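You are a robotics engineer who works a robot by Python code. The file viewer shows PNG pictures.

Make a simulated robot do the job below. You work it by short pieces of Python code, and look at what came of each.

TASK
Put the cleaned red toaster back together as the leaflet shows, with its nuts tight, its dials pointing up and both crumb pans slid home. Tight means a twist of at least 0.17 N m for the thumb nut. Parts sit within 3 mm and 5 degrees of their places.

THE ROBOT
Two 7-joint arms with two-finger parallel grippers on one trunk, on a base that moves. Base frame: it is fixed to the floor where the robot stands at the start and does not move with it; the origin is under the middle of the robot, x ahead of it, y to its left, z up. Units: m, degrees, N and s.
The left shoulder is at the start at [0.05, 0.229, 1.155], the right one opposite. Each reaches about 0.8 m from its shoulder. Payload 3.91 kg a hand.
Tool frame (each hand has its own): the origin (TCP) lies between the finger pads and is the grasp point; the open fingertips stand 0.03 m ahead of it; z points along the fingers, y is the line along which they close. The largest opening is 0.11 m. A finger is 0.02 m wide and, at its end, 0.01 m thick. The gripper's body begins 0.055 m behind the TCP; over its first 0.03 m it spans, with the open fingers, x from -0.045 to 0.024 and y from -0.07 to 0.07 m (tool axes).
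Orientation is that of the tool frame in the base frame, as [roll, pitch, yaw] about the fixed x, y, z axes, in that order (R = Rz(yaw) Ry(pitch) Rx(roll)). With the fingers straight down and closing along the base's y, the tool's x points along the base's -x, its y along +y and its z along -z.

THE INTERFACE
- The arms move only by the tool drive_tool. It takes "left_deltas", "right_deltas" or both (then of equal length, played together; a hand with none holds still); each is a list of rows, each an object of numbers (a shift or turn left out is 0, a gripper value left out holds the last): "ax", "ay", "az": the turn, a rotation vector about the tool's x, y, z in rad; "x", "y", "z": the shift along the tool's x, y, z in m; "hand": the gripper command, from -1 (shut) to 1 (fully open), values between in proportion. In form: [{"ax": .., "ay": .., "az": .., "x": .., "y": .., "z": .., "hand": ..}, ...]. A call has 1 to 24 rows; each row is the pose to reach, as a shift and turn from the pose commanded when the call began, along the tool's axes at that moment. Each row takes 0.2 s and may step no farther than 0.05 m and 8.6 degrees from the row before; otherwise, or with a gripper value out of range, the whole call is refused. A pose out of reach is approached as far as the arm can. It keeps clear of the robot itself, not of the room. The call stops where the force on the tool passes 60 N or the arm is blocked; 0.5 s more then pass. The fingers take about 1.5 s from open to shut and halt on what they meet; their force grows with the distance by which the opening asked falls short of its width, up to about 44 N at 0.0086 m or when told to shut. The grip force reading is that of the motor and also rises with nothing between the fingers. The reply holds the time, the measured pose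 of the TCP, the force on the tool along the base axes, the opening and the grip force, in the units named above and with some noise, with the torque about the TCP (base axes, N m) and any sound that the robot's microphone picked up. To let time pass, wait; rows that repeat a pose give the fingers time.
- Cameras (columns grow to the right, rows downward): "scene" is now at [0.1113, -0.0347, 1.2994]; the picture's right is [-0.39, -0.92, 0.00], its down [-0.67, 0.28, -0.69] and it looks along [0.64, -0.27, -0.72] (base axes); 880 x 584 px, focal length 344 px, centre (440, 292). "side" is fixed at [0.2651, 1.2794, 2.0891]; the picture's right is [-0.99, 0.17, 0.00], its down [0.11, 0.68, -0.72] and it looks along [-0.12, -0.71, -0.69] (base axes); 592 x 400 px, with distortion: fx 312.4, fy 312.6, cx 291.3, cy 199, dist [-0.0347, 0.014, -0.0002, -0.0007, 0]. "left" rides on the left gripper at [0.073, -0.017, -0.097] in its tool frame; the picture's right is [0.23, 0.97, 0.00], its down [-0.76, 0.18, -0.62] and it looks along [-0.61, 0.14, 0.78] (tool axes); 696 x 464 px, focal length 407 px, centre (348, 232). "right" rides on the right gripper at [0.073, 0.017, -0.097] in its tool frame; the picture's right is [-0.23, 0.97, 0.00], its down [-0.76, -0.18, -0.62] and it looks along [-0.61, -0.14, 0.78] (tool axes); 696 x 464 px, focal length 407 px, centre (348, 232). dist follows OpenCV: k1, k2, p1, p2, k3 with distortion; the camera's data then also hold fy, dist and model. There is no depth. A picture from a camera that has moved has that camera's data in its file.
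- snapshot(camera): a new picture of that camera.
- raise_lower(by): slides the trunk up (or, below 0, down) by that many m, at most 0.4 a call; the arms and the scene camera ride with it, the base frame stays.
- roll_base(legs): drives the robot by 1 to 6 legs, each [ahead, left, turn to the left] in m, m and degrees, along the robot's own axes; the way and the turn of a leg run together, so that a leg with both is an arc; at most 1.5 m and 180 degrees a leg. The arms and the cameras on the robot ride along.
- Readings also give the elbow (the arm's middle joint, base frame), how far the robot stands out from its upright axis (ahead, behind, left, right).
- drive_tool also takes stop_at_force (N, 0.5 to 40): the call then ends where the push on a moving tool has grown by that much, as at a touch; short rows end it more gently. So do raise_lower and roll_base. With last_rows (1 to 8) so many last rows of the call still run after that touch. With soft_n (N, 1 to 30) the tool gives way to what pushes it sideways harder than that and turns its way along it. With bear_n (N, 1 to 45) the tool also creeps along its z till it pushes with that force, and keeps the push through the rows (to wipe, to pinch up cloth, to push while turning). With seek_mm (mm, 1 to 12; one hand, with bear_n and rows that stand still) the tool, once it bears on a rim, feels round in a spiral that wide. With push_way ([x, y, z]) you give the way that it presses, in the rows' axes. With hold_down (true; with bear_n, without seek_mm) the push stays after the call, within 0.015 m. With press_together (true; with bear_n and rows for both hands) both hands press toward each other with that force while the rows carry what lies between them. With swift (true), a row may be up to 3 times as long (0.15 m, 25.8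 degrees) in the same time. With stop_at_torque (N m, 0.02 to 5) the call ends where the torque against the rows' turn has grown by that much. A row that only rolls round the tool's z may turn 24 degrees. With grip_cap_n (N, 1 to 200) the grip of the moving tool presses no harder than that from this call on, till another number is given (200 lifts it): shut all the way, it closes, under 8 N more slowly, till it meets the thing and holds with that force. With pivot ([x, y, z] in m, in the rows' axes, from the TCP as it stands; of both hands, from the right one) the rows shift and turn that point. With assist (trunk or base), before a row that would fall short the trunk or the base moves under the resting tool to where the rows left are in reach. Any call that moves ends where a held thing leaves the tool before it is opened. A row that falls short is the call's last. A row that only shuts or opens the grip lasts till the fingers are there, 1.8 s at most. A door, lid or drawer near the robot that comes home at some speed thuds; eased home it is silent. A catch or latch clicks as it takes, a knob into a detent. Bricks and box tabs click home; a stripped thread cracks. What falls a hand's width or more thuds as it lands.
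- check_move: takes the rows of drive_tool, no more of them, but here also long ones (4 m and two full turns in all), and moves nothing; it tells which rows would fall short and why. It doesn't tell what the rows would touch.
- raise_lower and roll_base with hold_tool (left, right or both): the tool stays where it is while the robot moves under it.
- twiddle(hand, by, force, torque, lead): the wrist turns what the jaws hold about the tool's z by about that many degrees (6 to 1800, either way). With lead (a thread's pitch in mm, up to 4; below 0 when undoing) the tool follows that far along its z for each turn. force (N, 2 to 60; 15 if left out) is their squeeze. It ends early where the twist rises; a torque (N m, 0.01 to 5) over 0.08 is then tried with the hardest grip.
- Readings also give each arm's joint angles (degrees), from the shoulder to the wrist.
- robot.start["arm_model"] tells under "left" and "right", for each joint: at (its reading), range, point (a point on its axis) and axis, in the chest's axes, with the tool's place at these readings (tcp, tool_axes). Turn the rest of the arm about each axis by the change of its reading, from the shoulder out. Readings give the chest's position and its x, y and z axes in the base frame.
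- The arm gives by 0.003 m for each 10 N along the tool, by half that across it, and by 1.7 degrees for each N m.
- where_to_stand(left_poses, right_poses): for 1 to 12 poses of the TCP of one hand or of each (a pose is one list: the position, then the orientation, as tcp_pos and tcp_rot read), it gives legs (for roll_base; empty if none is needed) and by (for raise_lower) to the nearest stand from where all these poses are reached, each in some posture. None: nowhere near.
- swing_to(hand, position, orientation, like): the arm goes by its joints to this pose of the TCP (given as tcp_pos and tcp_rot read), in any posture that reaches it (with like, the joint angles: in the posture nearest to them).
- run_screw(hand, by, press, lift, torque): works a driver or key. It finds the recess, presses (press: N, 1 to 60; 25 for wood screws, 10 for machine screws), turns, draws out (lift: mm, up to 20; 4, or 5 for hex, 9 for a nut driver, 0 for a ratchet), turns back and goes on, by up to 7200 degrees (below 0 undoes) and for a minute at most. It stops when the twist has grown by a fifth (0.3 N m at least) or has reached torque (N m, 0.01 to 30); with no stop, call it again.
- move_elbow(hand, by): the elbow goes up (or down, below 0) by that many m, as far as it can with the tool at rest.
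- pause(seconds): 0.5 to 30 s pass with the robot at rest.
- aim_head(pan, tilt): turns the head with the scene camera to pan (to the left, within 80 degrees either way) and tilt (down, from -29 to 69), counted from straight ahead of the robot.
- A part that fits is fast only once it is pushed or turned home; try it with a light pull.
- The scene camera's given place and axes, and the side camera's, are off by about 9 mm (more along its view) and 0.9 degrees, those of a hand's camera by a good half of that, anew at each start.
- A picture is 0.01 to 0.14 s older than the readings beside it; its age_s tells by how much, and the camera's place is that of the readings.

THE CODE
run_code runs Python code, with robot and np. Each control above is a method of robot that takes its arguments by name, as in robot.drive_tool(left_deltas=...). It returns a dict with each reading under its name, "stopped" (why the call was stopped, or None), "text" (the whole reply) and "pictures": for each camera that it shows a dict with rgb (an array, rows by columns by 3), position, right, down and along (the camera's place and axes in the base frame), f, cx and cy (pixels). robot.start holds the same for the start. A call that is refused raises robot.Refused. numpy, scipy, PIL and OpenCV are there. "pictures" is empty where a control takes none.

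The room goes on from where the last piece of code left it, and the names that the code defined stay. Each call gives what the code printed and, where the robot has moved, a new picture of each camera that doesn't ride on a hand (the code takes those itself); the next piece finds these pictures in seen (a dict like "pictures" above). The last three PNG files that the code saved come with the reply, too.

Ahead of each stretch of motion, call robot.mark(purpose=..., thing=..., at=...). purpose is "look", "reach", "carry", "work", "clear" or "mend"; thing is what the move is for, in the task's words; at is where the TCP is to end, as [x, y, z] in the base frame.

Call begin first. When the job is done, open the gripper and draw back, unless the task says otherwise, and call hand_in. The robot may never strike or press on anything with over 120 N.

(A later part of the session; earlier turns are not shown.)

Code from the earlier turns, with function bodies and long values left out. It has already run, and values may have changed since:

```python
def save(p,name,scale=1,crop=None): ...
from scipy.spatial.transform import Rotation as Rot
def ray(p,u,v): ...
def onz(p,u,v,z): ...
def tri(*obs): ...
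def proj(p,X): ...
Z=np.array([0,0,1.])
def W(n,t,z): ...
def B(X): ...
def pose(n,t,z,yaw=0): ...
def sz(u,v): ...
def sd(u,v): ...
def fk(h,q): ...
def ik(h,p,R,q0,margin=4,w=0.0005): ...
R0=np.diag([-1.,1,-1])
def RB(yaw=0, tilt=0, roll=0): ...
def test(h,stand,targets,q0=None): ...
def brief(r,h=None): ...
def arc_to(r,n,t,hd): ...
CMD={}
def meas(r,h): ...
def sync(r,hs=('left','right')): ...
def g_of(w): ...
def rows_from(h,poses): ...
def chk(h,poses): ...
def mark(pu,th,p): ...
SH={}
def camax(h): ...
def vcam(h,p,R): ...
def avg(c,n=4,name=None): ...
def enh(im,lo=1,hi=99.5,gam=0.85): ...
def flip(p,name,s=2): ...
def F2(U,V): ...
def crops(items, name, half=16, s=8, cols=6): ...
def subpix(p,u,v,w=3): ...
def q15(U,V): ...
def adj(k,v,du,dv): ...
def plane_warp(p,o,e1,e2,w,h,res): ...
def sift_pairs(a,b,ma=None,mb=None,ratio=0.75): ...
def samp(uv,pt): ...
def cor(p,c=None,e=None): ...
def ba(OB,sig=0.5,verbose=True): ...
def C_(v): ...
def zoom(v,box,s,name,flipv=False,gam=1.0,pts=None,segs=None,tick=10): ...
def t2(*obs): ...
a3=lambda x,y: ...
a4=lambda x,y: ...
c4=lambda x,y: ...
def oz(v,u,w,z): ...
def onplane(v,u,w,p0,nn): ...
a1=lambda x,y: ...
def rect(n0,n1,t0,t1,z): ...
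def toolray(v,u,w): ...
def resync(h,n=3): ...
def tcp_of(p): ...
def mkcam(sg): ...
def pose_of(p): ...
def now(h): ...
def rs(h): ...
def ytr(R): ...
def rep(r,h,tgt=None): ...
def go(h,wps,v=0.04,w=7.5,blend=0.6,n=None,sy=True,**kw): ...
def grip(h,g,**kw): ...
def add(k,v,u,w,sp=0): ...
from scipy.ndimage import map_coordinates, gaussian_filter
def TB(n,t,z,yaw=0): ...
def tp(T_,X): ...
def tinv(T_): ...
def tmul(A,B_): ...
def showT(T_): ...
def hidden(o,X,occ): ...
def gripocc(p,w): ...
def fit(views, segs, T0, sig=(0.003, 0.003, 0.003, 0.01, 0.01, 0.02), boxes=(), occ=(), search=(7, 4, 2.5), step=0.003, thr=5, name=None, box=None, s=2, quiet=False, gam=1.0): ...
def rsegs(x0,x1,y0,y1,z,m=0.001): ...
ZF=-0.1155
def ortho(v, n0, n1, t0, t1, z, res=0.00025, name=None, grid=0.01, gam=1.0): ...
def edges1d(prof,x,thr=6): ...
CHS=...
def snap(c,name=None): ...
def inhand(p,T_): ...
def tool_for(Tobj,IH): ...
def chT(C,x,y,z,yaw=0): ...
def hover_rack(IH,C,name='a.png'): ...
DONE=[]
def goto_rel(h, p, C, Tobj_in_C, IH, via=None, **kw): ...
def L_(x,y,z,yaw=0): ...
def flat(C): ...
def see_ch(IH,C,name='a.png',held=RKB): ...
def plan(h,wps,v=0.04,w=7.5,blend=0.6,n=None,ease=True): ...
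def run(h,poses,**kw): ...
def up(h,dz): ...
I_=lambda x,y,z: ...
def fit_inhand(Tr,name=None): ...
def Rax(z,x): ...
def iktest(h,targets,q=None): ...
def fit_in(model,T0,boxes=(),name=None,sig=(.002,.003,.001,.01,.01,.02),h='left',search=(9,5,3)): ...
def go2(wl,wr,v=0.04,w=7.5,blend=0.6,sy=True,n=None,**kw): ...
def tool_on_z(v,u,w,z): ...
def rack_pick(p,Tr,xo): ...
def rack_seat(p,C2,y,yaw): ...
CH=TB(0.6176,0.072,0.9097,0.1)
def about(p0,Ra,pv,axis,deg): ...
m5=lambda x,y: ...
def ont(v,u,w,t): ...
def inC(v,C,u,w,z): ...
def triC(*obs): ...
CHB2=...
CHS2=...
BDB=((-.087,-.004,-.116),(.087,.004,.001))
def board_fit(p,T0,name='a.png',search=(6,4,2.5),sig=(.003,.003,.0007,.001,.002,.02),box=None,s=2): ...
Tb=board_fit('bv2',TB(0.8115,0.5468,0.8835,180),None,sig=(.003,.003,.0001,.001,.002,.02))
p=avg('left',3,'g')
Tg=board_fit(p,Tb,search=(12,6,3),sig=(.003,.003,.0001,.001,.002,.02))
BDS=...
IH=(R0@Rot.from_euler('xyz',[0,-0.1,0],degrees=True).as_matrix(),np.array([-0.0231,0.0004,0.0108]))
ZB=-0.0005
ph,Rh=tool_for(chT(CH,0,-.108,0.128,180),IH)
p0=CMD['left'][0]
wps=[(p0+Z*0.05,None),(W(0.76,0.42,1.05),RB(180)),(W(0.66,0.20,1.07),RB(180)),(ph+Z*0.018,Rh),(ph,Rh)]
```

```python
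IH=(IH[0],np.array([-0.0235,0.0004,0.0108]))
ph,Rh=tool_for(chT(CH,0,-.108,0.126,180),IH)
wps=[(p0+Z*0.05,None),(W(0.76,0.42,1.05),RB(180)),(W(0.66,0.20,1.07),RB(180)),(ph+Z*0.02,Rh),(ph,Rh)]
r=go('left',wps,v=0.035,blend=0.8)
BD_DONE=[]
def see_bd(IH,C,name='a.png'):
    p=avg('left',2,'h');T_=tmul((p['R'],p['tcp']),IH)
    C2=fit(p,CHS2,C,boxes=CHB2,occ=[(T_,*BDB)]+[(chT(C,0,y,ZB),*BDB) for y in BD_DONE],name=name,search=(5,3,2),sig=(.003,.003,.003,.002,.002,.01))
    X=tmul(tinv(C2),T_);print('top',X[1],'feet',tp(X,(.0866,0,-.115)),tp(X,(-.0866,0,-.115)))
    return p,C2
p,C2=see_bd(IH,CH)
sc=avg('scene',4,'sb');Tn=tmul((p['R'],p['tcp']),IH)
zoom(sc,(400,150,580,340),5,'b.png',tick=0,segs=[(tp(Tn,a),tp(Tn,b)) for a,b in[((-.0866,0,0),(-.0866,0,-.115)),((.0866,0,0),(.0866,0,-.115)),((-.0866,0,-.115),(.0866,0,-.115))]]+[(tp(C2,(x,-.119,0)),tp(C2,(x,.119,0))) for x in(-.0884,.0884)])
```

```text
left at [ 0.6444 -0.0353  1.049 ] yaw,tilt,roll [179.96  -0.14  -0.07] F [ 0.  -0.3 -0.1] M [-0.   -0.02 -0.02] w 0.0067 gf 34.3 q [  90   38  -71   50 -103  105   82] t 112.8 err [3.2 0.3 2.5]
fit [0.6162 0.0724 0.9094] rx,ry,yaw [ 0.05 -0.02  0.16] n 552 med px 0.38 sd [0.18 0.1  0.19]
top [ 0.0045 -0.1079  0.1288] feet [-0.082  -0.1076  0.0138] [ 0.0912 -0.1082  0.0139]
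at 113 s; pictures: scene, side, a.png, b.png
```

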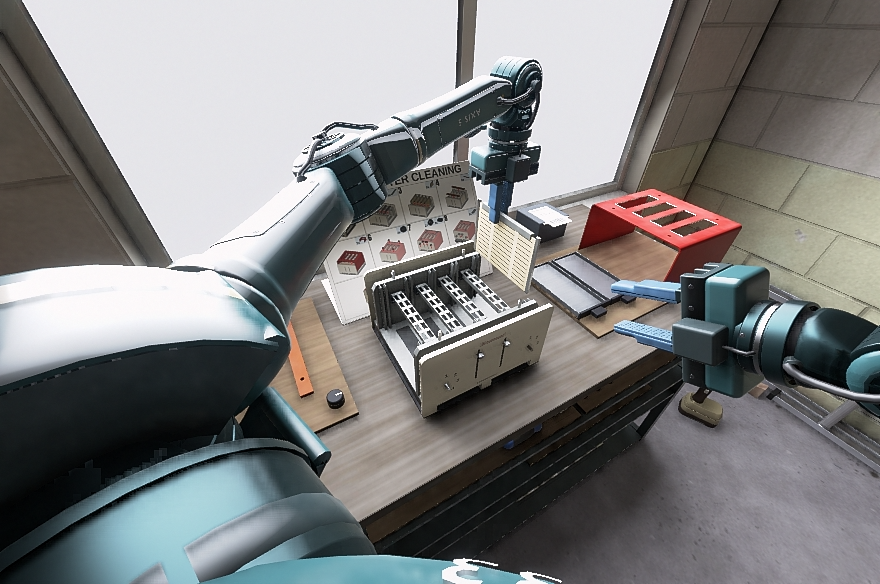

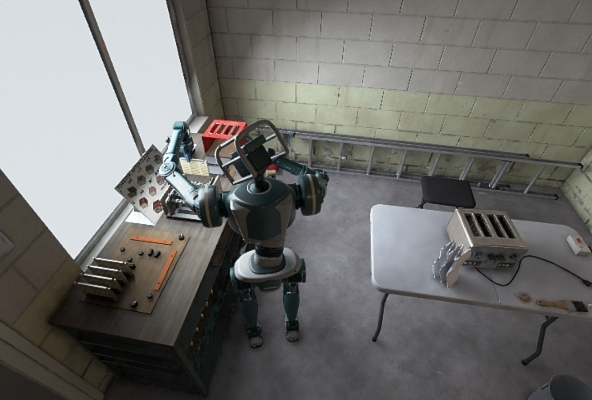

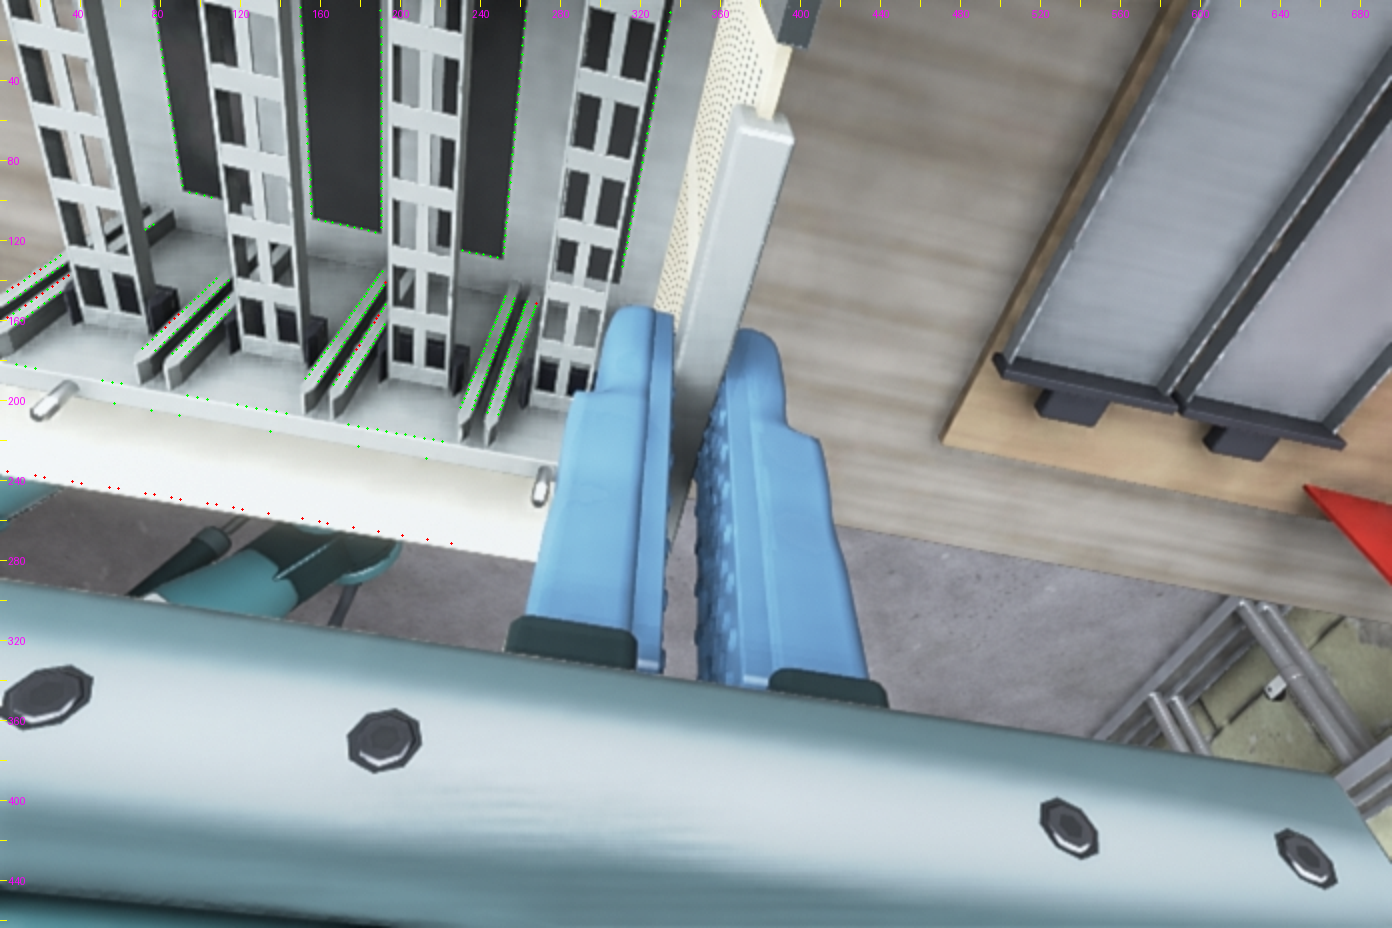

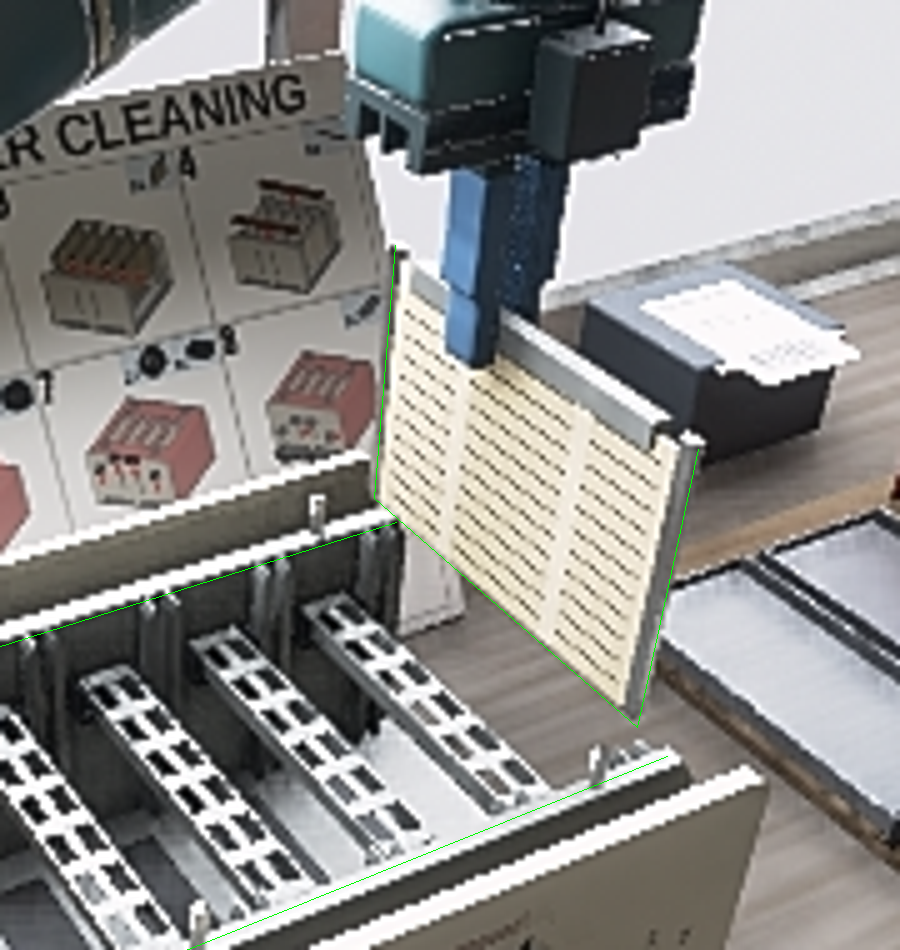

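```python
CHS2=[s_ for s_ in CHS2 if abs(s_[0][2]-.012)>1e-6]
def board_seat(p,C2,y):
    X=tp(tmul(tinv(C2),tmul((p['R'],p['tcp']),IH)),(0,0,-.115))
    for k in range(2):
        if abs(X[0])<0.001 and abs(X[1]-y)<0.0015: break
        r=goto_rel('left',p,flat(C2),L_(0,y,0.1195-0.001*k,180),IH,n=3)
        p,C2=see_bd(IH,C2,None);X=tp(tmul(tinv(C2),tmul((p['R'],p['tcp']),IH)),(0,0,-.115))
    r=goto_rel('left',p,flat(C2),L_(0,y,ZB-0.003,180),IH,via=[L_(0,y,0.112,180)],v=0.006,blend=0.2,stop_at_force=4)
    return see_bd(IH,C2)
p,C2=board_seat(p,C2,-.108)
```

```text
left at [ 0.6386 -0.0353  1.038 ] yaw,tilt,roll [-179.43   -0.13   -0.07] F [ 0.3 -1.3 -1.1] M [ 0.   -0.03  0.01] w 0.0067 gf 34.3 q [  88   38  -71   52 -103  104   84] t 113.7 err [-1.4 -0.1 -1.7]
fit [0.6154 0.072  0.9089] rx,ry,yaw [ 0.12 -0.04  0.21] n 503 med px 0.38 sd [0.17 0.1  0.19]
top [-0.0006 -0.1077  0.1185] feet [-0.0872 -0.1083  0.0035] [ 0.086  -0.1072  0.0035]
left at [ 0.6392 -0.0359  0.9195] yaw,tilt,roll [-180.     -0.04    0.39] F [ 0.2 -0.2  0. ] M [-0.02 -0.09  0.02] w 0.0067 gf 34.0 q [  76   39  -72   54 -104   91   83] t 119.4 err [-0.1 -0.4  3.2]
  > stopped in row 21 (left hand): the force on the tool changed by as much as was asked; the commanded pose now lies on the row's line, as far along as the tool got
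fit [0.6156 0.0709 0.9087] rx,ry,yaw [ 0.16 -0.05  0.08] n 245 med px 0.24 sd [0.29 0.12 0.16]
top [-0.     -0.1073  0.0003] feet [-0.0868 -0.1083 -0.1146] [ 0.0864 -0.1085 -0.1149]
at 119 s; pictures: scene, side, a.png
```

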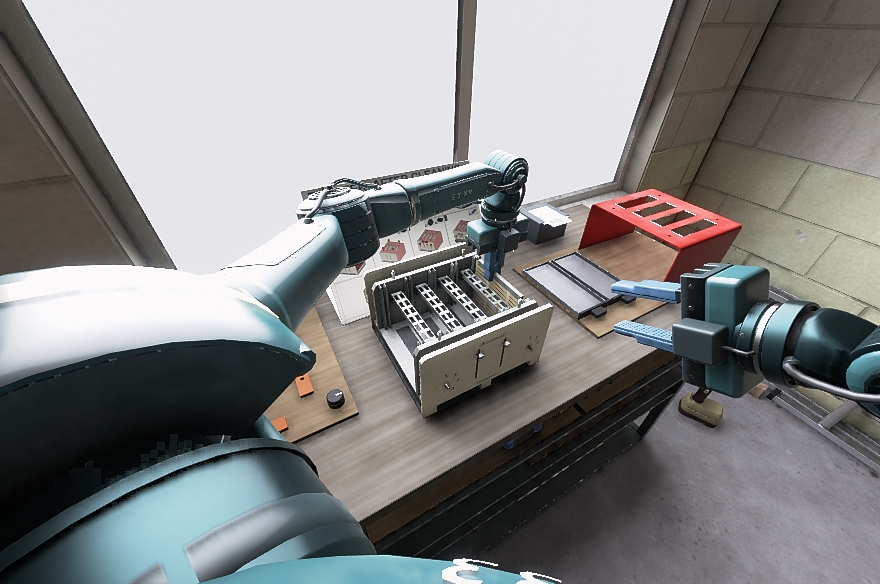

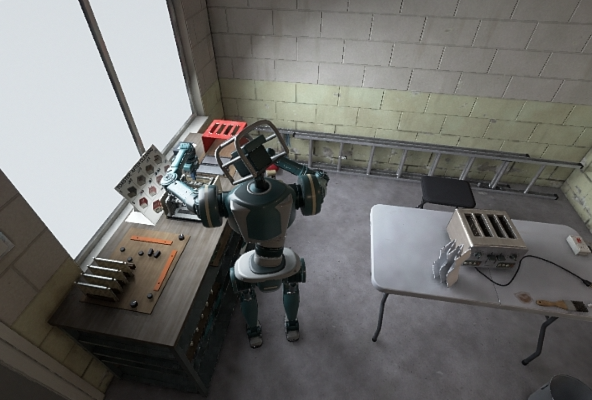

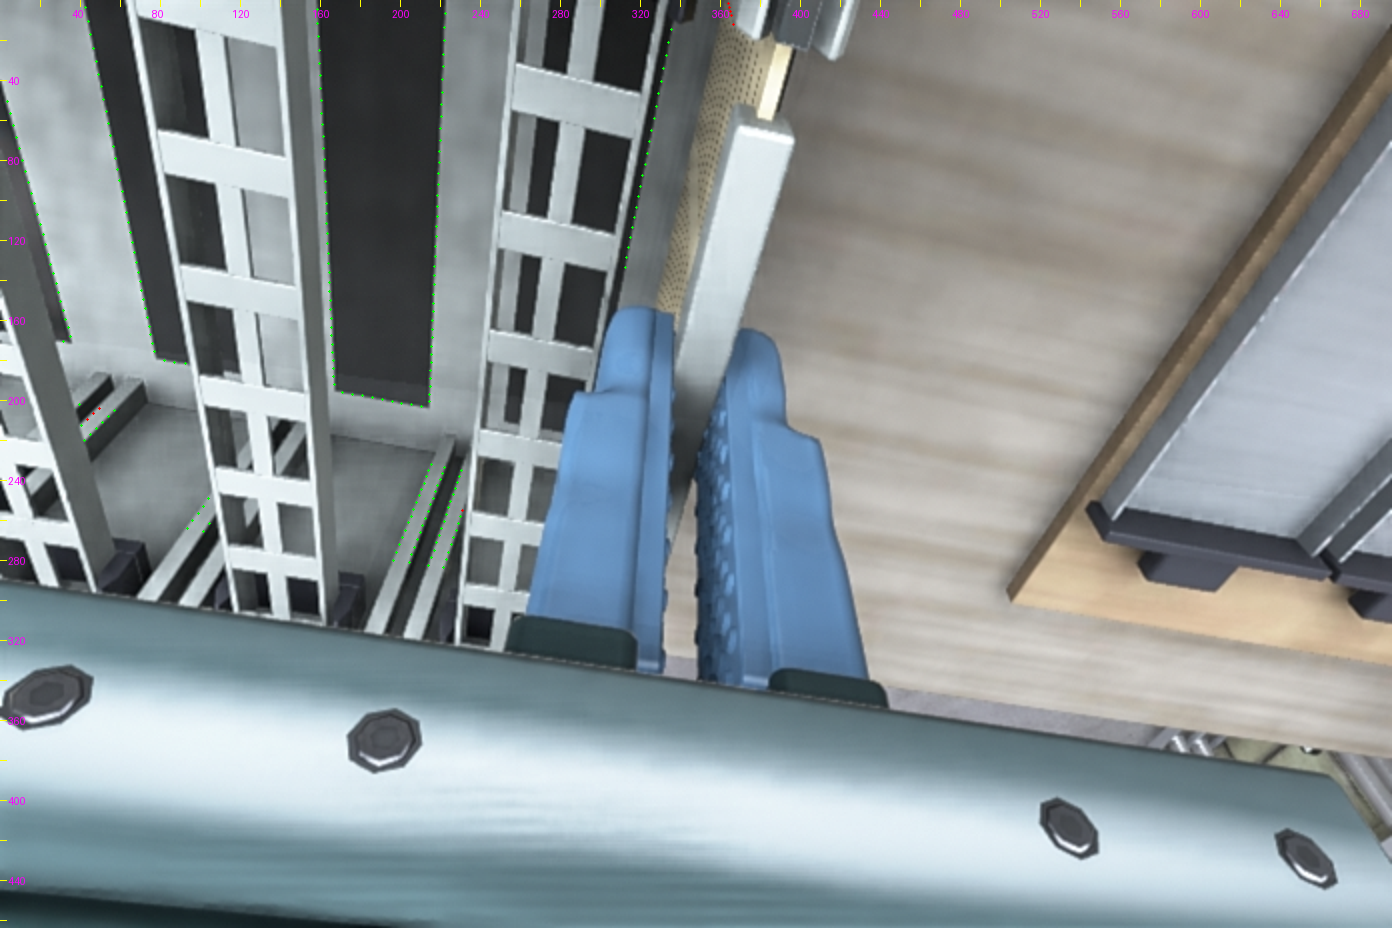

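```python
CH=TB(0.6158,0.0715,0.909,0.12)
print('caps',[oz('bv2',*uv,0.8835) for uv in[(316,270),(225,254),(128,238.5),(27,221)]])
def board_get(k,t,first=None):
    mark('reach',f'element board {k}',W(0.832,t,0.893))
    wps=[(up('left',0.045),None,g_of(0.024)),(W(0.70,0.28,0.985),RB(180)),(W(0.81,t-0.02,0.965),RB(180)),(W(0.829,t,0.93),RB(180))]
    r=go('left',wps,blend=0.8)
    p=avg('left',2,'h');Tb=board_fit(p,TB(0.81,t,0.8835,180),'b.png',search=(10,5,2.5),sig=(.002,.003,.0001,.001,.002,.02))
    r=goto_rel('left',p,flat(Tb),L_(0,0,0),I_(-0.022,0.0005,0.009),v=0.015)
    r=grip('left',-1,grip_cap_n=35);assert 0.005<r['left_grip_width']<0.009
    p=avg('left',3,'g');Tg=board_fit(p,(Tb[0],Tb[1]),search=(12,6,3),sig=(.003,.003,.0001,.001,.002,.02),box=(300,0,460,200),s=4)
    IH=inhand(p,Tg);print('in hand',IH[1],np.round(np.degrees(Rot.from_matrix(R0.T@IH[0]).as_rotvec()),2))
    pitch=ytr(p['R'])[1]
    return (R0@Rot.from_euler('y',pitch,degrees=True).as_matrix(),np.array([IH[1][0],0.0004,IH[1][2]]))
mark('clear','element board 1',up('left',0.045))
r=grip('left',g_of(0.018));BD_DONE.append(-.108)
IH=board_get(2,0.592)
```

```text
caps [array([0.741 , 0.5472, 0.8835]), array([0.7414, 0.5926, 0.8835]), array([0.7407, 0.638 , 0.8835]), array([0.7409, 0.6823, 0.8835])]
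left at [ 0.6391 -0.0359  0.9194] yaw,tilt,roll [180.    -0.06   0.39] F [-0.1  0.5  0. ] M [-0.   -0.02  0.03] w 0.0176 gf 0.0 q [  76   39  -72   54 -104   91   83] t 119.9 
left at [0.8281 0.5926 0.9313] yaw,tilt,roll [179.94   0.11   0.03] F [0.6 0.3 0.6] M [-0.02 -0.02  0.03] w 0.0239 gf 0.1 q [ 75 122 -96  70 -76  75  17] t 124.4 err [-0.9  0.6  1.3]
fit [0.8089 0.5928 0.8834] rx,ry,yaw [  -0.01   -0.02 -179.99] n 165 med px 0.29 sd [0.06 0.03 0.1 ]
left at [0.8315 0.5931 0.8932] yaw,tilt,roll [-179.84   -0.02   -0.09] F [ 0.7 -0.3 -0.4] M [ 0.01 -0.03 -0.01] w 0.0239 gf 0.1 q [  77  119 -104   67  -74   69   16] t 125.6 err [ 0.6 -0.2  0.8]
left at [0.8314 0.5932 0.8932] yaw,tilt,roll [-179.83   -0.03   -0.08] F [-0.2  0.2 -0.3] M [-0.03  0.01  0.01] w 0.0066 gf 35.1 q [  77  119 -104   67  -74   69   16] t 126.6 
fit [0.8074 0.592  0.8834] rx,ry,yaw [  -0.01   -0.05 -179.47] n 49 med px 0.33 sd [0.07 0.3  0.1 ]
in hand [-0.024   0.0012  0.0098] [ 0.07 -0.08  0.36]
at 127 s; pictures: scene, side, b.png, a.png
```

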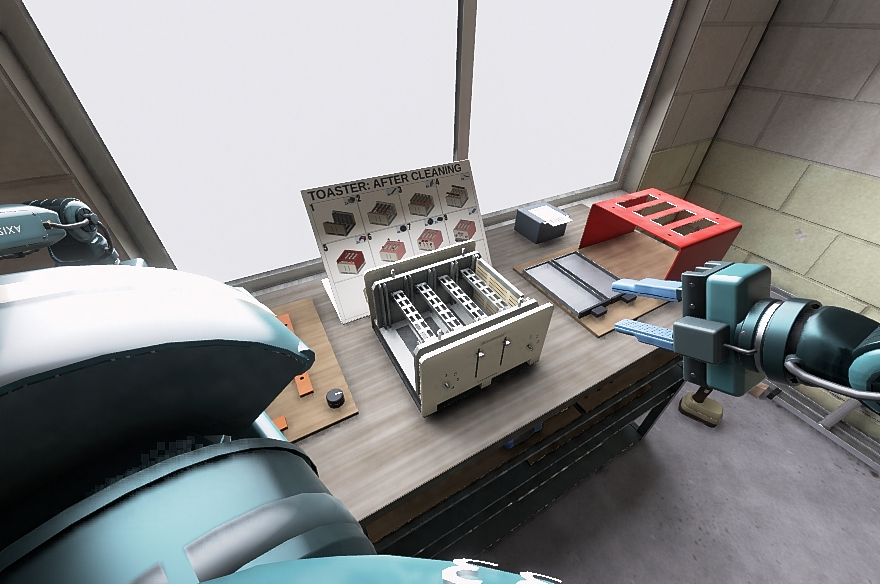

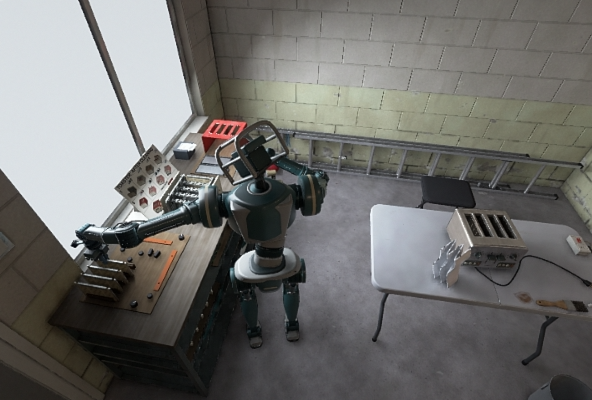

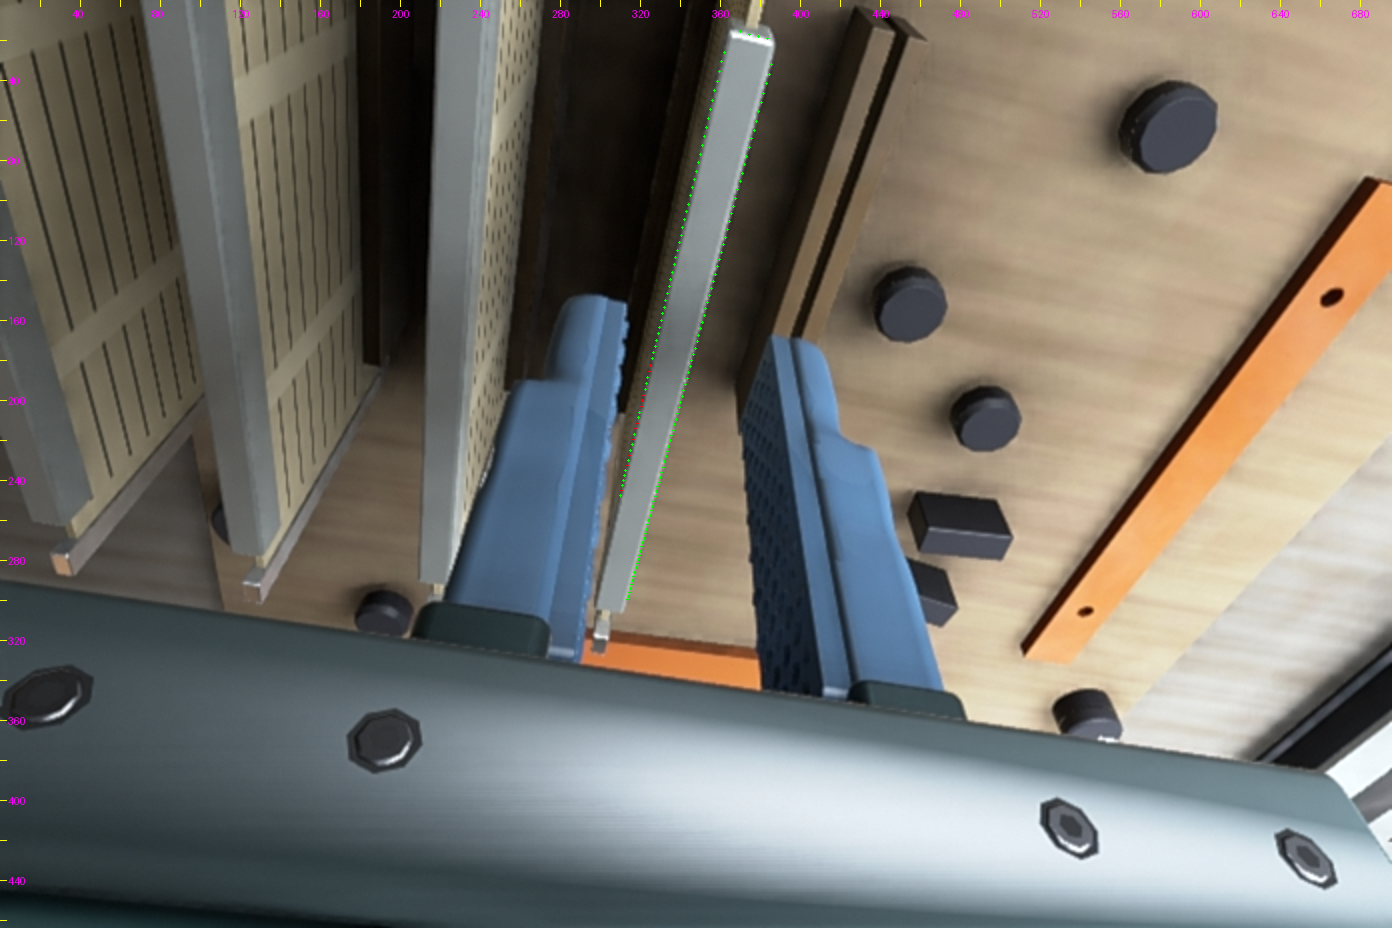

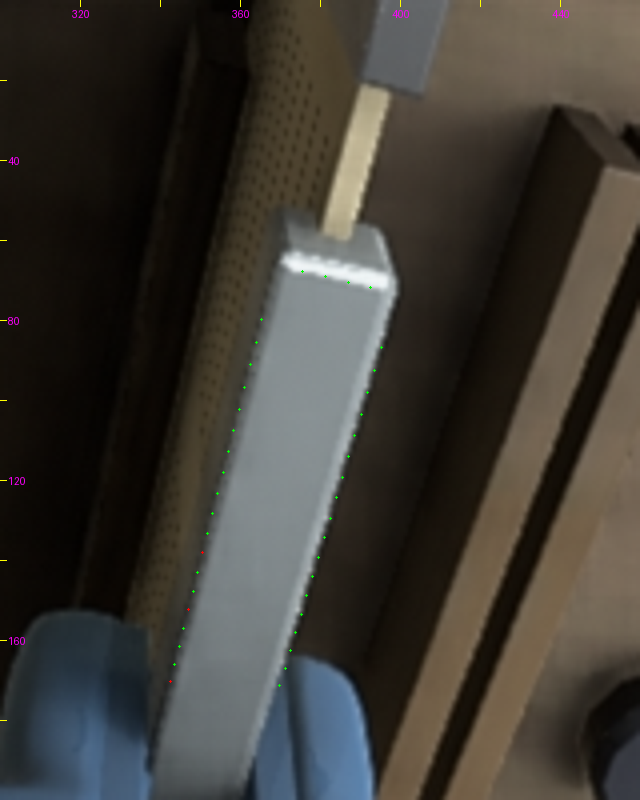

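```python
def cap_x(IH):
    p=SH['g'];xs=np.arange(0.035,0.058,0.0001);z=IH[1][2];g=p['rgb'].astype(float).mean(2)
    pr=np.mean([map_coordinates(g,(proj(C_(p),np.c_[xs,0*xs+y,0*xs+z]@p['R'].T+p['tcp'])-.5)[:,::-1].T,order=1) for y in(-.002,0,.002)],0)
    w=np.clip(pr-(pr.max()+np.median(pr))/2,0,None);k=pr.argmax();w[abs(xs-xs[k])>0.001]=0
    xb=(w*xs).sum()/w.sum();print('bevel',round(xb,4),'peak',pr.max().round(),np.median(pr).round())
    return (IH[0],np.array([xb-0.0694,0.0004,z]))
def board_put(k,y):
    ph,Rh=tool_for(chT(CH,-0.0005,y,0.1225,180),IH)
    mark('carry',f'element board {k}',tool_for(chT(CH,0,y,ZB,180),IH)[0])
    rs('left');p0=CMD['left'][0]
    wps=[(p0+Z*0.055,None),(W(0.74,0.45,1.05),RB(180)),(W(0.65,0.24,1.068),RB(180)),(ph+Z*0.027,Rh),(ph,Rh)]
    r=go('left',wps,v=0.038,blend=0.7)
    p,C2=see_bd(IH,CH,None)
    return board_seat(p,C2,y)
IH=cap_x(IH);print(IH[1])
p,C2=board_put(2,-.054)
```

```text
bevel 0.0461 peak 240.0 139.0
[-0.0233  0.0004  0.0098]
left at [0.638  0.0162 1.0395] yaw,tilt,roll [179.89  -0.18  -0.2 ] F [ 0.7  0.2 -0.5] M [-0.03 -0.   -0.04] w 0.0066 gf 34.7 q [ 86  50 -69  70 -99 106  89] t 131.4 err [-0.7 -1.7 -1.8]
fit [0.6158 0.0718 0.9085] rx,ry,yaw [ 0.14 -0.09  0.12] n 425 med px 0.31 sd [0.23 0.12 0.24]
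top [-0.001  -0.0556  0.1212] feet [-0.0874 -0.0551  0.0061] [ 0.0858 -0.0558  0.0063]
left at [0.6396 0.0187 0.919 ] yaw,tilt,roll [-179.89   -0.04   -0.09] F [-0.9 -2.9 -1.6] M [-0.03 -0.01  0.04] w 0.0066 gf 34.8 q [  73   51  -72   71 -102   91   89] t 137.1 err [0.4 0.5 4.2]
  > stopped in row 21 (left hand): the force on the tool changed by as much as was asked; the commanded pose now lies on the row's line, as far along as the tool got
fit [0.6163 0.0716 0.9095] rx,ry,yaw [0.11 0.07 0.22] n 237 med px 0.24 sd [0.05 0.13 0.19]
top [-0.0002 -0.0534 -0.0003] feet [-0.0866 -0.0533 -0.1154] [ 0.0866 -0.0536 -0.1151]
at 137 s; pictures: scene, side, a.png
```

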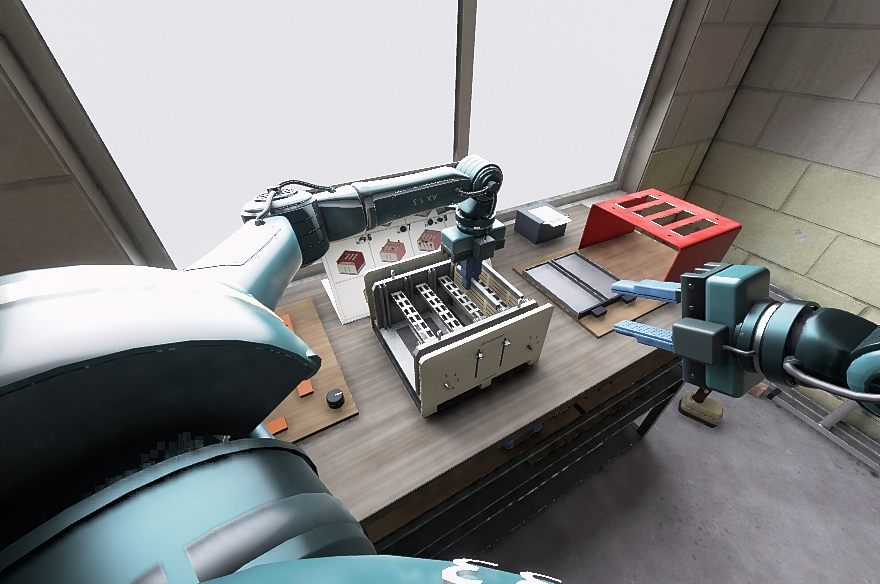

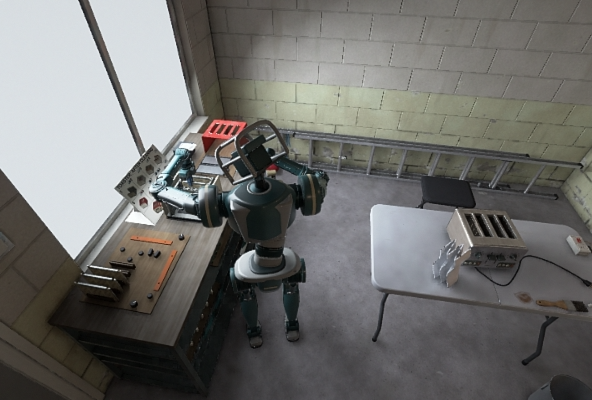

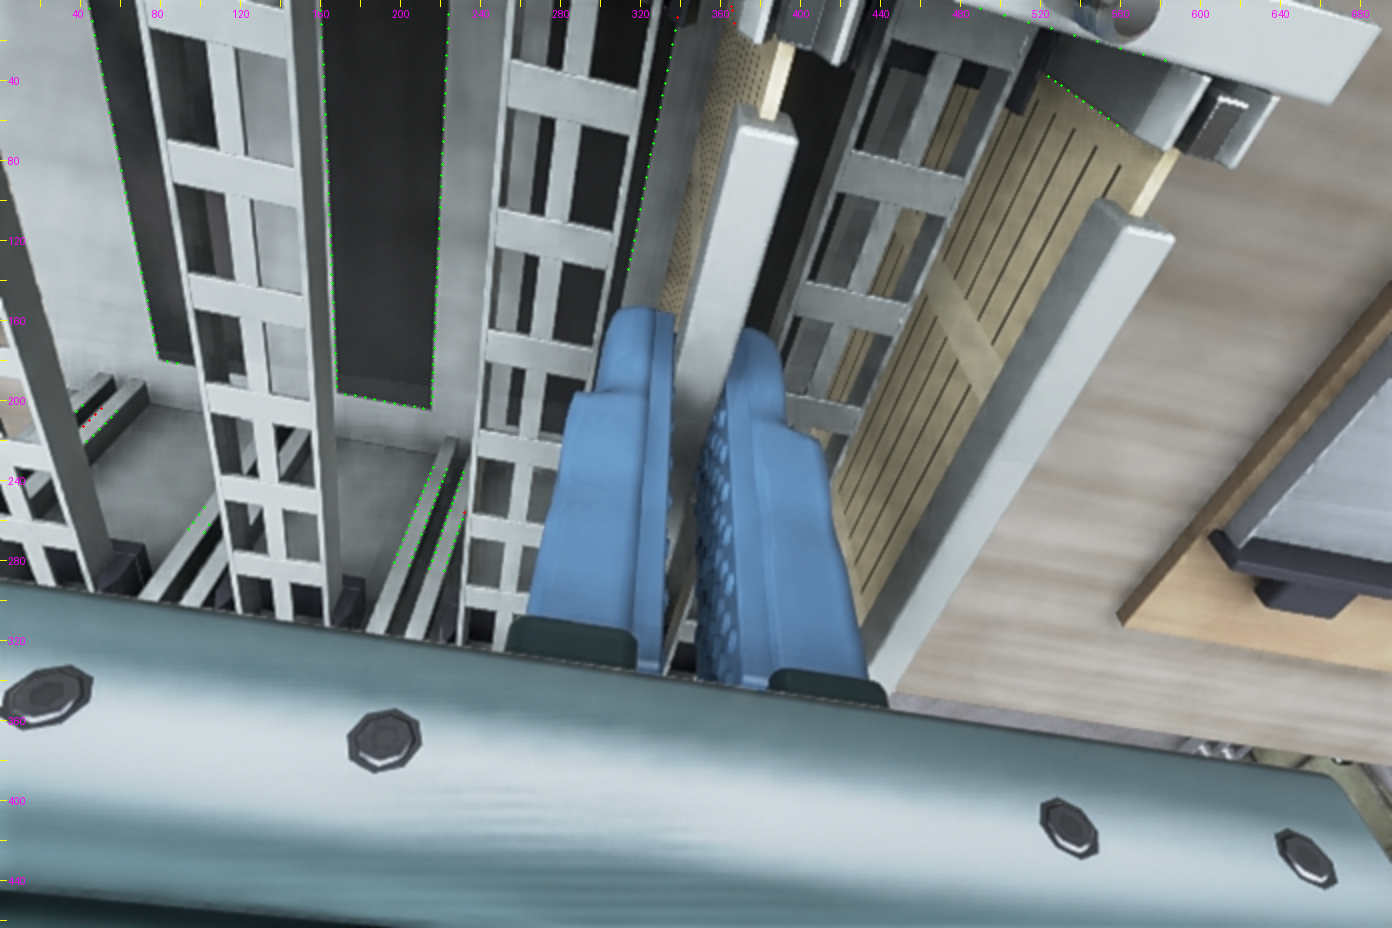

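```python
mark('clear','element board 2',up('left',0.045))
r=grip('left',g_of(0.018));BD_DONE.append(-.054)
IH=cap_x(board_get(3,0.638));print(IH[1])
assert -0.028<IH[1][0]<-0.019
p,C2=board_put(3,0.0)
```

```text
left at [0.6406 0.0205 0.9195] yaw,tilt,roll [-179.89   -0.08   -0.1 ] F [-0.5 -0.3  1.2] M [-0.    0.03  0.01] w 0.0176 gf 0.1 q [  73   51  -72   72 -102   91   89] t 137.7 
left at [0.8232 0.6387 0.9267] yaw,tilt,roll [-179.94    0.17    0.09] F [ 0.1 -0.4 -0.5] M [ 0.02 -0.    0.01] w 0.0237 gf 0.0 q [  79  124 -100   65  -76   75   10] t 141.9 err [-5.8  0.7 -3.3]
fit [0.809  0.6361 0.8834] rx,ry,yaw [  -0.01   -0.01 -179.97] n 186 med px 0.51 sd [0.06 0.03 0.1 ]
left at [0.8333 0.6363 0.8921] yaw,tilt,roll [-179.92    0.09   -0.06] F [ 0.1 -0.7 -0.1] M [-0.    0.01  0.01] w 0.0237 gf 0.1 q [  85  121 -108   61  -76   72    9] t 143.3 err [ 2.3 -0.3 -0.3]
left at [0.8324 0.6355 0.8931] yaw,tilt,roll [-179.91    0.1    -0.09] F [ 0.1  1.  -0.1] M [ 0.07 -0.01  0.01] w 0.007 gf 34.3 q [  84  121 -108   61  -76   72    9] t 144.3 
fit [0.8078 0.6343 0.8834] rx,ry,yaw [  -0.01   -0.04 -179.65] n 49 med px 0.44 sd [0.07 0.32 0.1 ]
in hand [-0.0245  0.0012  0.0098] [0.08 0.06 0.25]
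bevel 0.0456 peak 238.0 119.0
[-0.0238  0.0004  0.0098]
left at [0.6403 0.071  1.044 ] yaw,tilt,roll [-179.96   -0.17    0.06] F [ 0.9 -0.7 -0.2] M [-0.01 -0.01  0.02] w 0.0066 gf 34.4 q [ 84  60 -68  84 -95 106  93] t 148.8 err [ 1.1 -1.   2.8]
fit [0.6164 0.0709 0.909 ] rx,ry,yaw [-0.03 -0.04  0.25] n 341 med px 0.36 sd [0.1  0.14 0.27]
top [ 0.0001 -0.0004  0.1251] feet [-0.086  -0.0001  0.0098] [ 0.0872 -0.0008  0.0105]
left at [0.6405 0.0713 0.9187] yaw,tilt,roll [-179.61    0.3     0.04] F [1.1 0.8 0.1] M [ 0.04 -0.05 -0.1 ] w 0.0066 gf 33.8 q [ 71  61 -72  84 -99  90  92] t 154.7 err [ 0.2 -0.   3.4]
  > stopped in row 22 (left hand): the force on the tool changed by as much as was asked; the commanded pose now lies on the row's line, as far along as the tool got
fit [0.6165 0.0711 0.9094] rx,ry,yaw [0.22 0.04 0.2 ] n 204 med px 0.25 sd [0.04 0.09 0.22]
top [ 0.0001 -0.0004 -0.0003] feet [-0.0868 -0.0012 -0.1151] [ 0.0864 -0.0006 -0.1155]
at 155 s; pictures: scene, side, b.png, a.png
```

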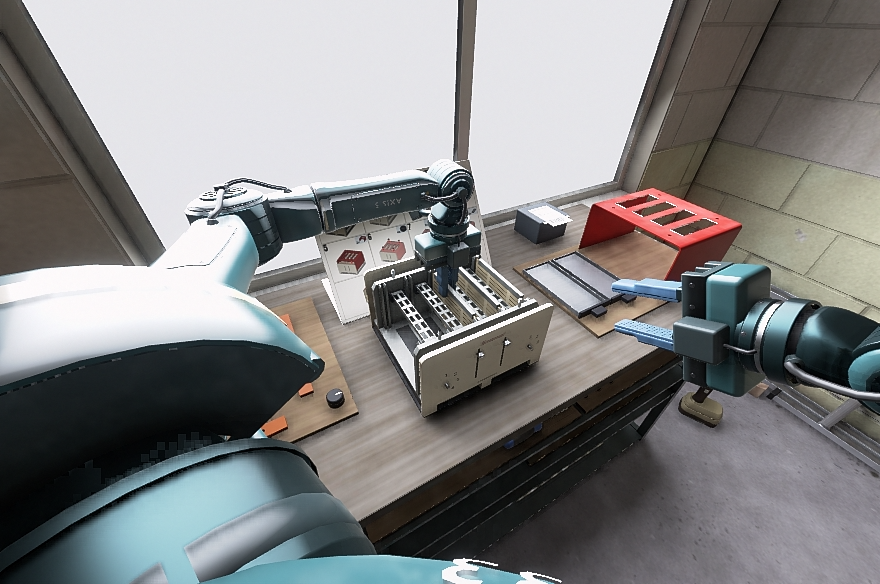

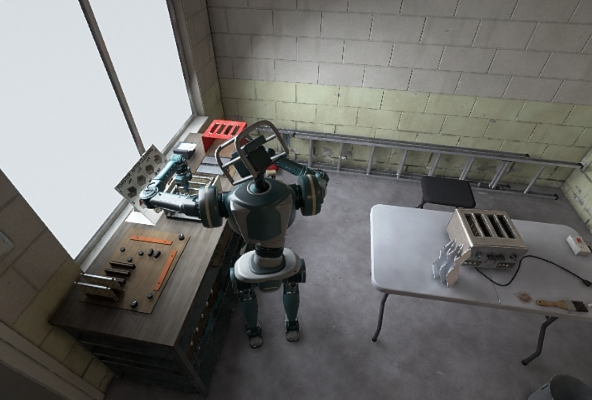

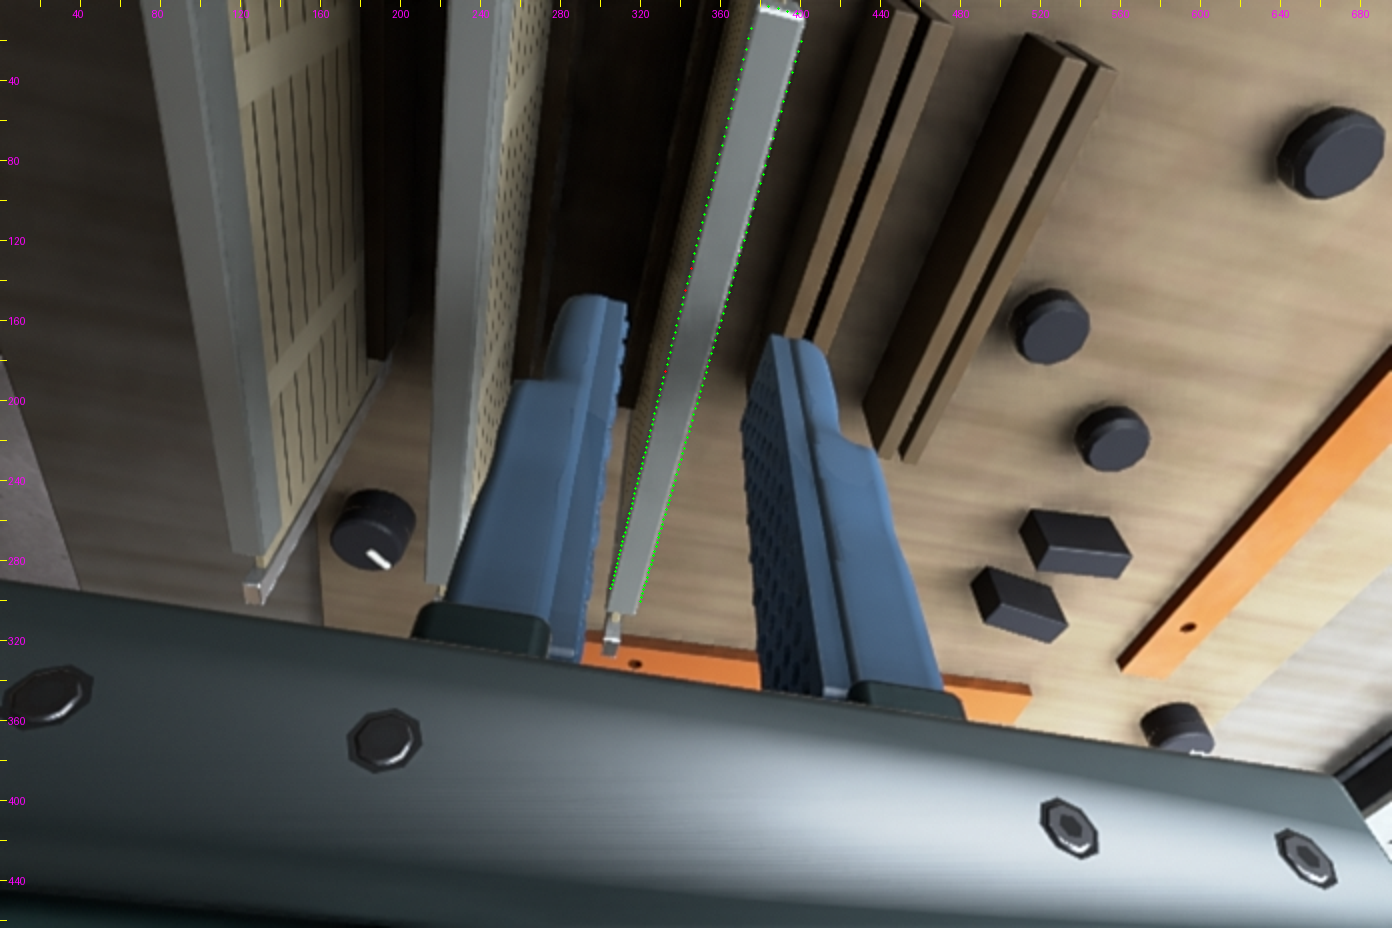

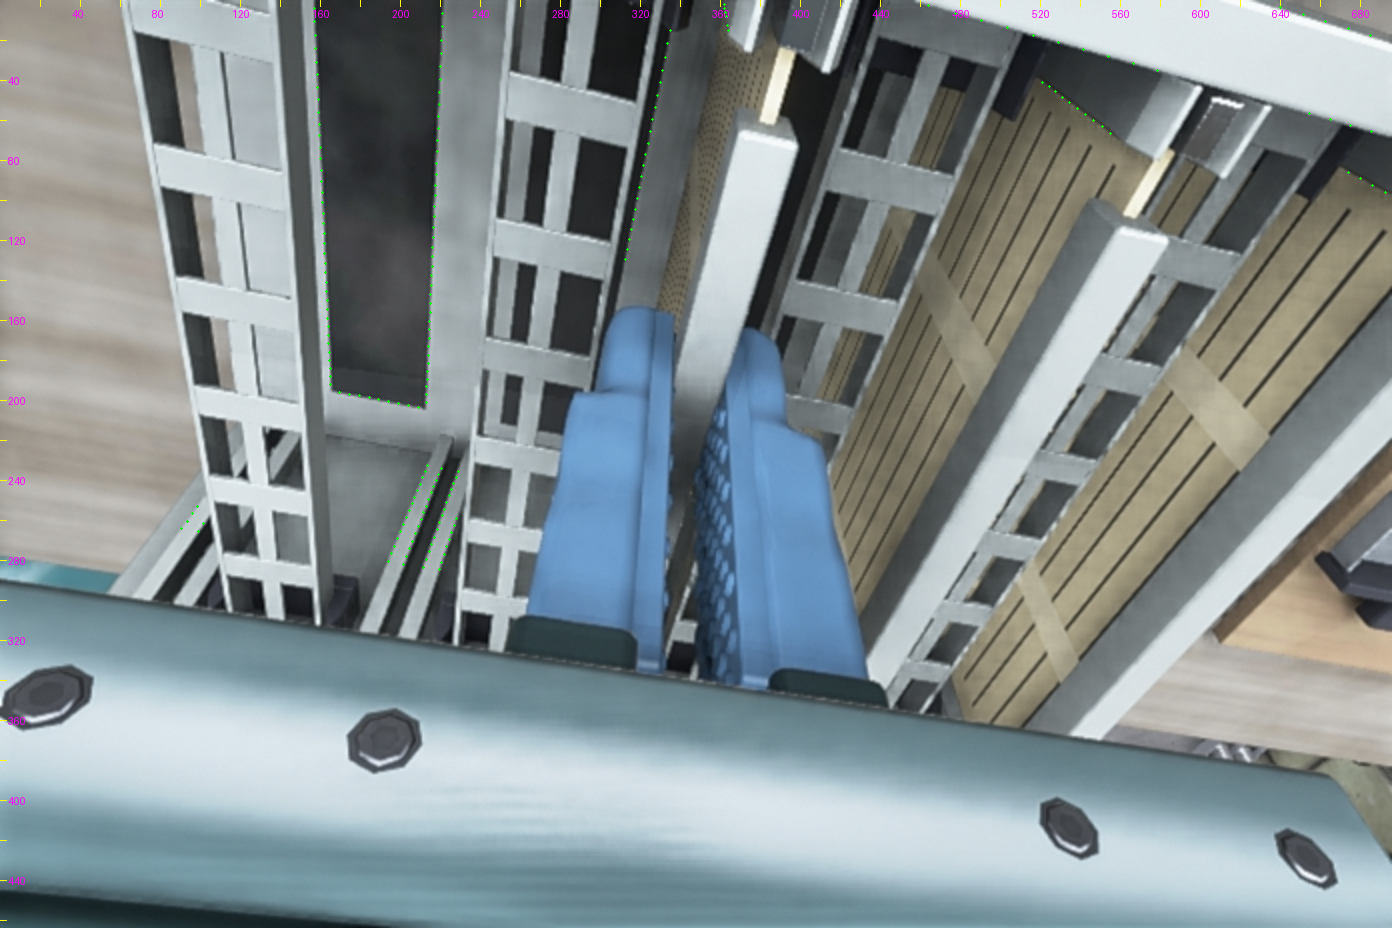

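```python
rs('left')
c=chk('left',[(W(0.81,0.66,0.965),RB(180),0),(W(0.832,0.682,0.892),RB(180),0),(W(0.832,0.727,0.95),RB(180),0),(W(0.832,0.727,0.892),RB(180),0)])
mark('clear','element board 3',up('left',0.045))
r=grip('left',g_of(0.018));BD_DONE.append(0.0)
IH=cap_x(board_get(4,0.682));print(IH[1])
assert -0.028<IH[1][0]<-0.018
p,C2=board_put(4,0.054)
```

```text
check: every row is in reach
left at [0.6403 0.0708 0.9184] yaw,tilt,roll [-179.68    0.39    0.11] F [0.1 0.5 0.8] M [ 0.02  0.02 -0.03] w 0.0179 gf 0.0 q [ 71  61 -72  84 -99  90  92] t 155.3 
left at [0.8268 0.6839 0.93  ] yaw,tilt,roll [-179.81   -0.15    0.07] F [-0.8  0.1 -0.2] M [-0.   -0.02  0.04] w 0.0237 gf 0.1 q [  82  124 -102   57  -76   77    1] t 159.7 err [-2.2  1.9  0. ]
fit [0.809  0.6812 0.8834] rx,ry,yaw [  -0.01   -0.02 -179.96] n 182 med px 0.53 sd [0.06 0.03 0.1 ]
left at [0.8328 0.6807 0.892 ] yaw,tilt,roll [-179.7    -0.2     0.01] F [-0.9 -0.3 -0.1] M [ 0.   -0.01  0.  ] w 0.0237 gf 0.0 q [  87  122 -109   54  -76   74    0] t 161.0 err [ 1.9 -1.  -0.5]
left at [0.8332 0.6814 0.8923] yaw,tilt,roll [179.96  -0.24  -0.05] F [-0.3  0.9  0.2] M [ 0.05 -0.    0.04] w 0.0069 gf 36.6 q [  87  122 -109   54  -76   74    0] t 162.0 
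fit [0.8089 0.68   0.8834] rx,ry,yaw [  -0.01   -0.05 -179.58] n 49 med px 0.68 sd [0.07 0.35 0.1 ]
in hand [-0.0244  0.0013  0.0088] [ 0.04 -0.29  0.47]
bevel 0.0458 peak 218.0 107.0
[-0.0236  0.0004  0.0088]
left at [0.6384 0.1256 1.0434] yaw,tilt,roll [179.86   0.03   0.03] F [ 0.7  0.7 -0.5] M [ 0.02  0.01 -0.01] w 0.0069 gf 36.4 q [ 74  69 -57  96 -94 109  95] t 166.6 err [-0.4 -0.4  3. ]
fit [0.6166 0.0711 0.9083] rx,ry,yaw [-0.11  0.    0.09] n 244 med px 0.37 sd [0.09 0.16 0.26]
top [-0.0017  0.0539  0.1265] feet [-0.0889  0.0544  0.0119] [0.0843 0.0537 0.0111]
left at [0.6386 0.1248 1.0345] yaw,tilt,roll [-179.46   -0.23   -0.28] F [-0.2 -0.1 -0.7] M [ 0.03 -0.01  0.01] w 0.0069 gf 35.9 q [ 73  69 -57  95 -95 108  95] t 167.5 err [-1.4 -0.7 -2.2]
fit [0.616  0.071  0.9081] rx,ry,yaw [-0.2   0.01  0.27] n 247 med px 0.38 sd [0.08 0.16 0.25]
top [-0.0007  0.0528  0.1178] feet [-0.0874  0.0533  0.0028] [0.0858 0.0541 0.0028]
left at [0.6415 0.1266 0.9195] yaw,tilt,roll [179.92  -0.21   0.32] F [-2.9 -0.3 -0.6] M [0.01 0.01 0.06] w 0.0069 gf 36.9 q [  60   71  -62   96 -100   90   93] t 173.0 err [2.2 1.1 6.1]
  > stopped in row 21 (left hand): the force on the tool changed by as much as was asked; the commanded pose now lies on the row's line, as far along as the tool got
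fit [0.6171 0.0723 0.9065] rx,ry,yaw [ 0.04 -0.24  0.11] n 160 med px 0.31 sd [0.03 0.09 0.36]
top [0.001  0.0539 0.0041] feet [-0.0862  0.0535 -0.1105] [ 0.087   0.0529 -0.1113]
at 173 s; pictures: scene, side, b.png, a.png
```

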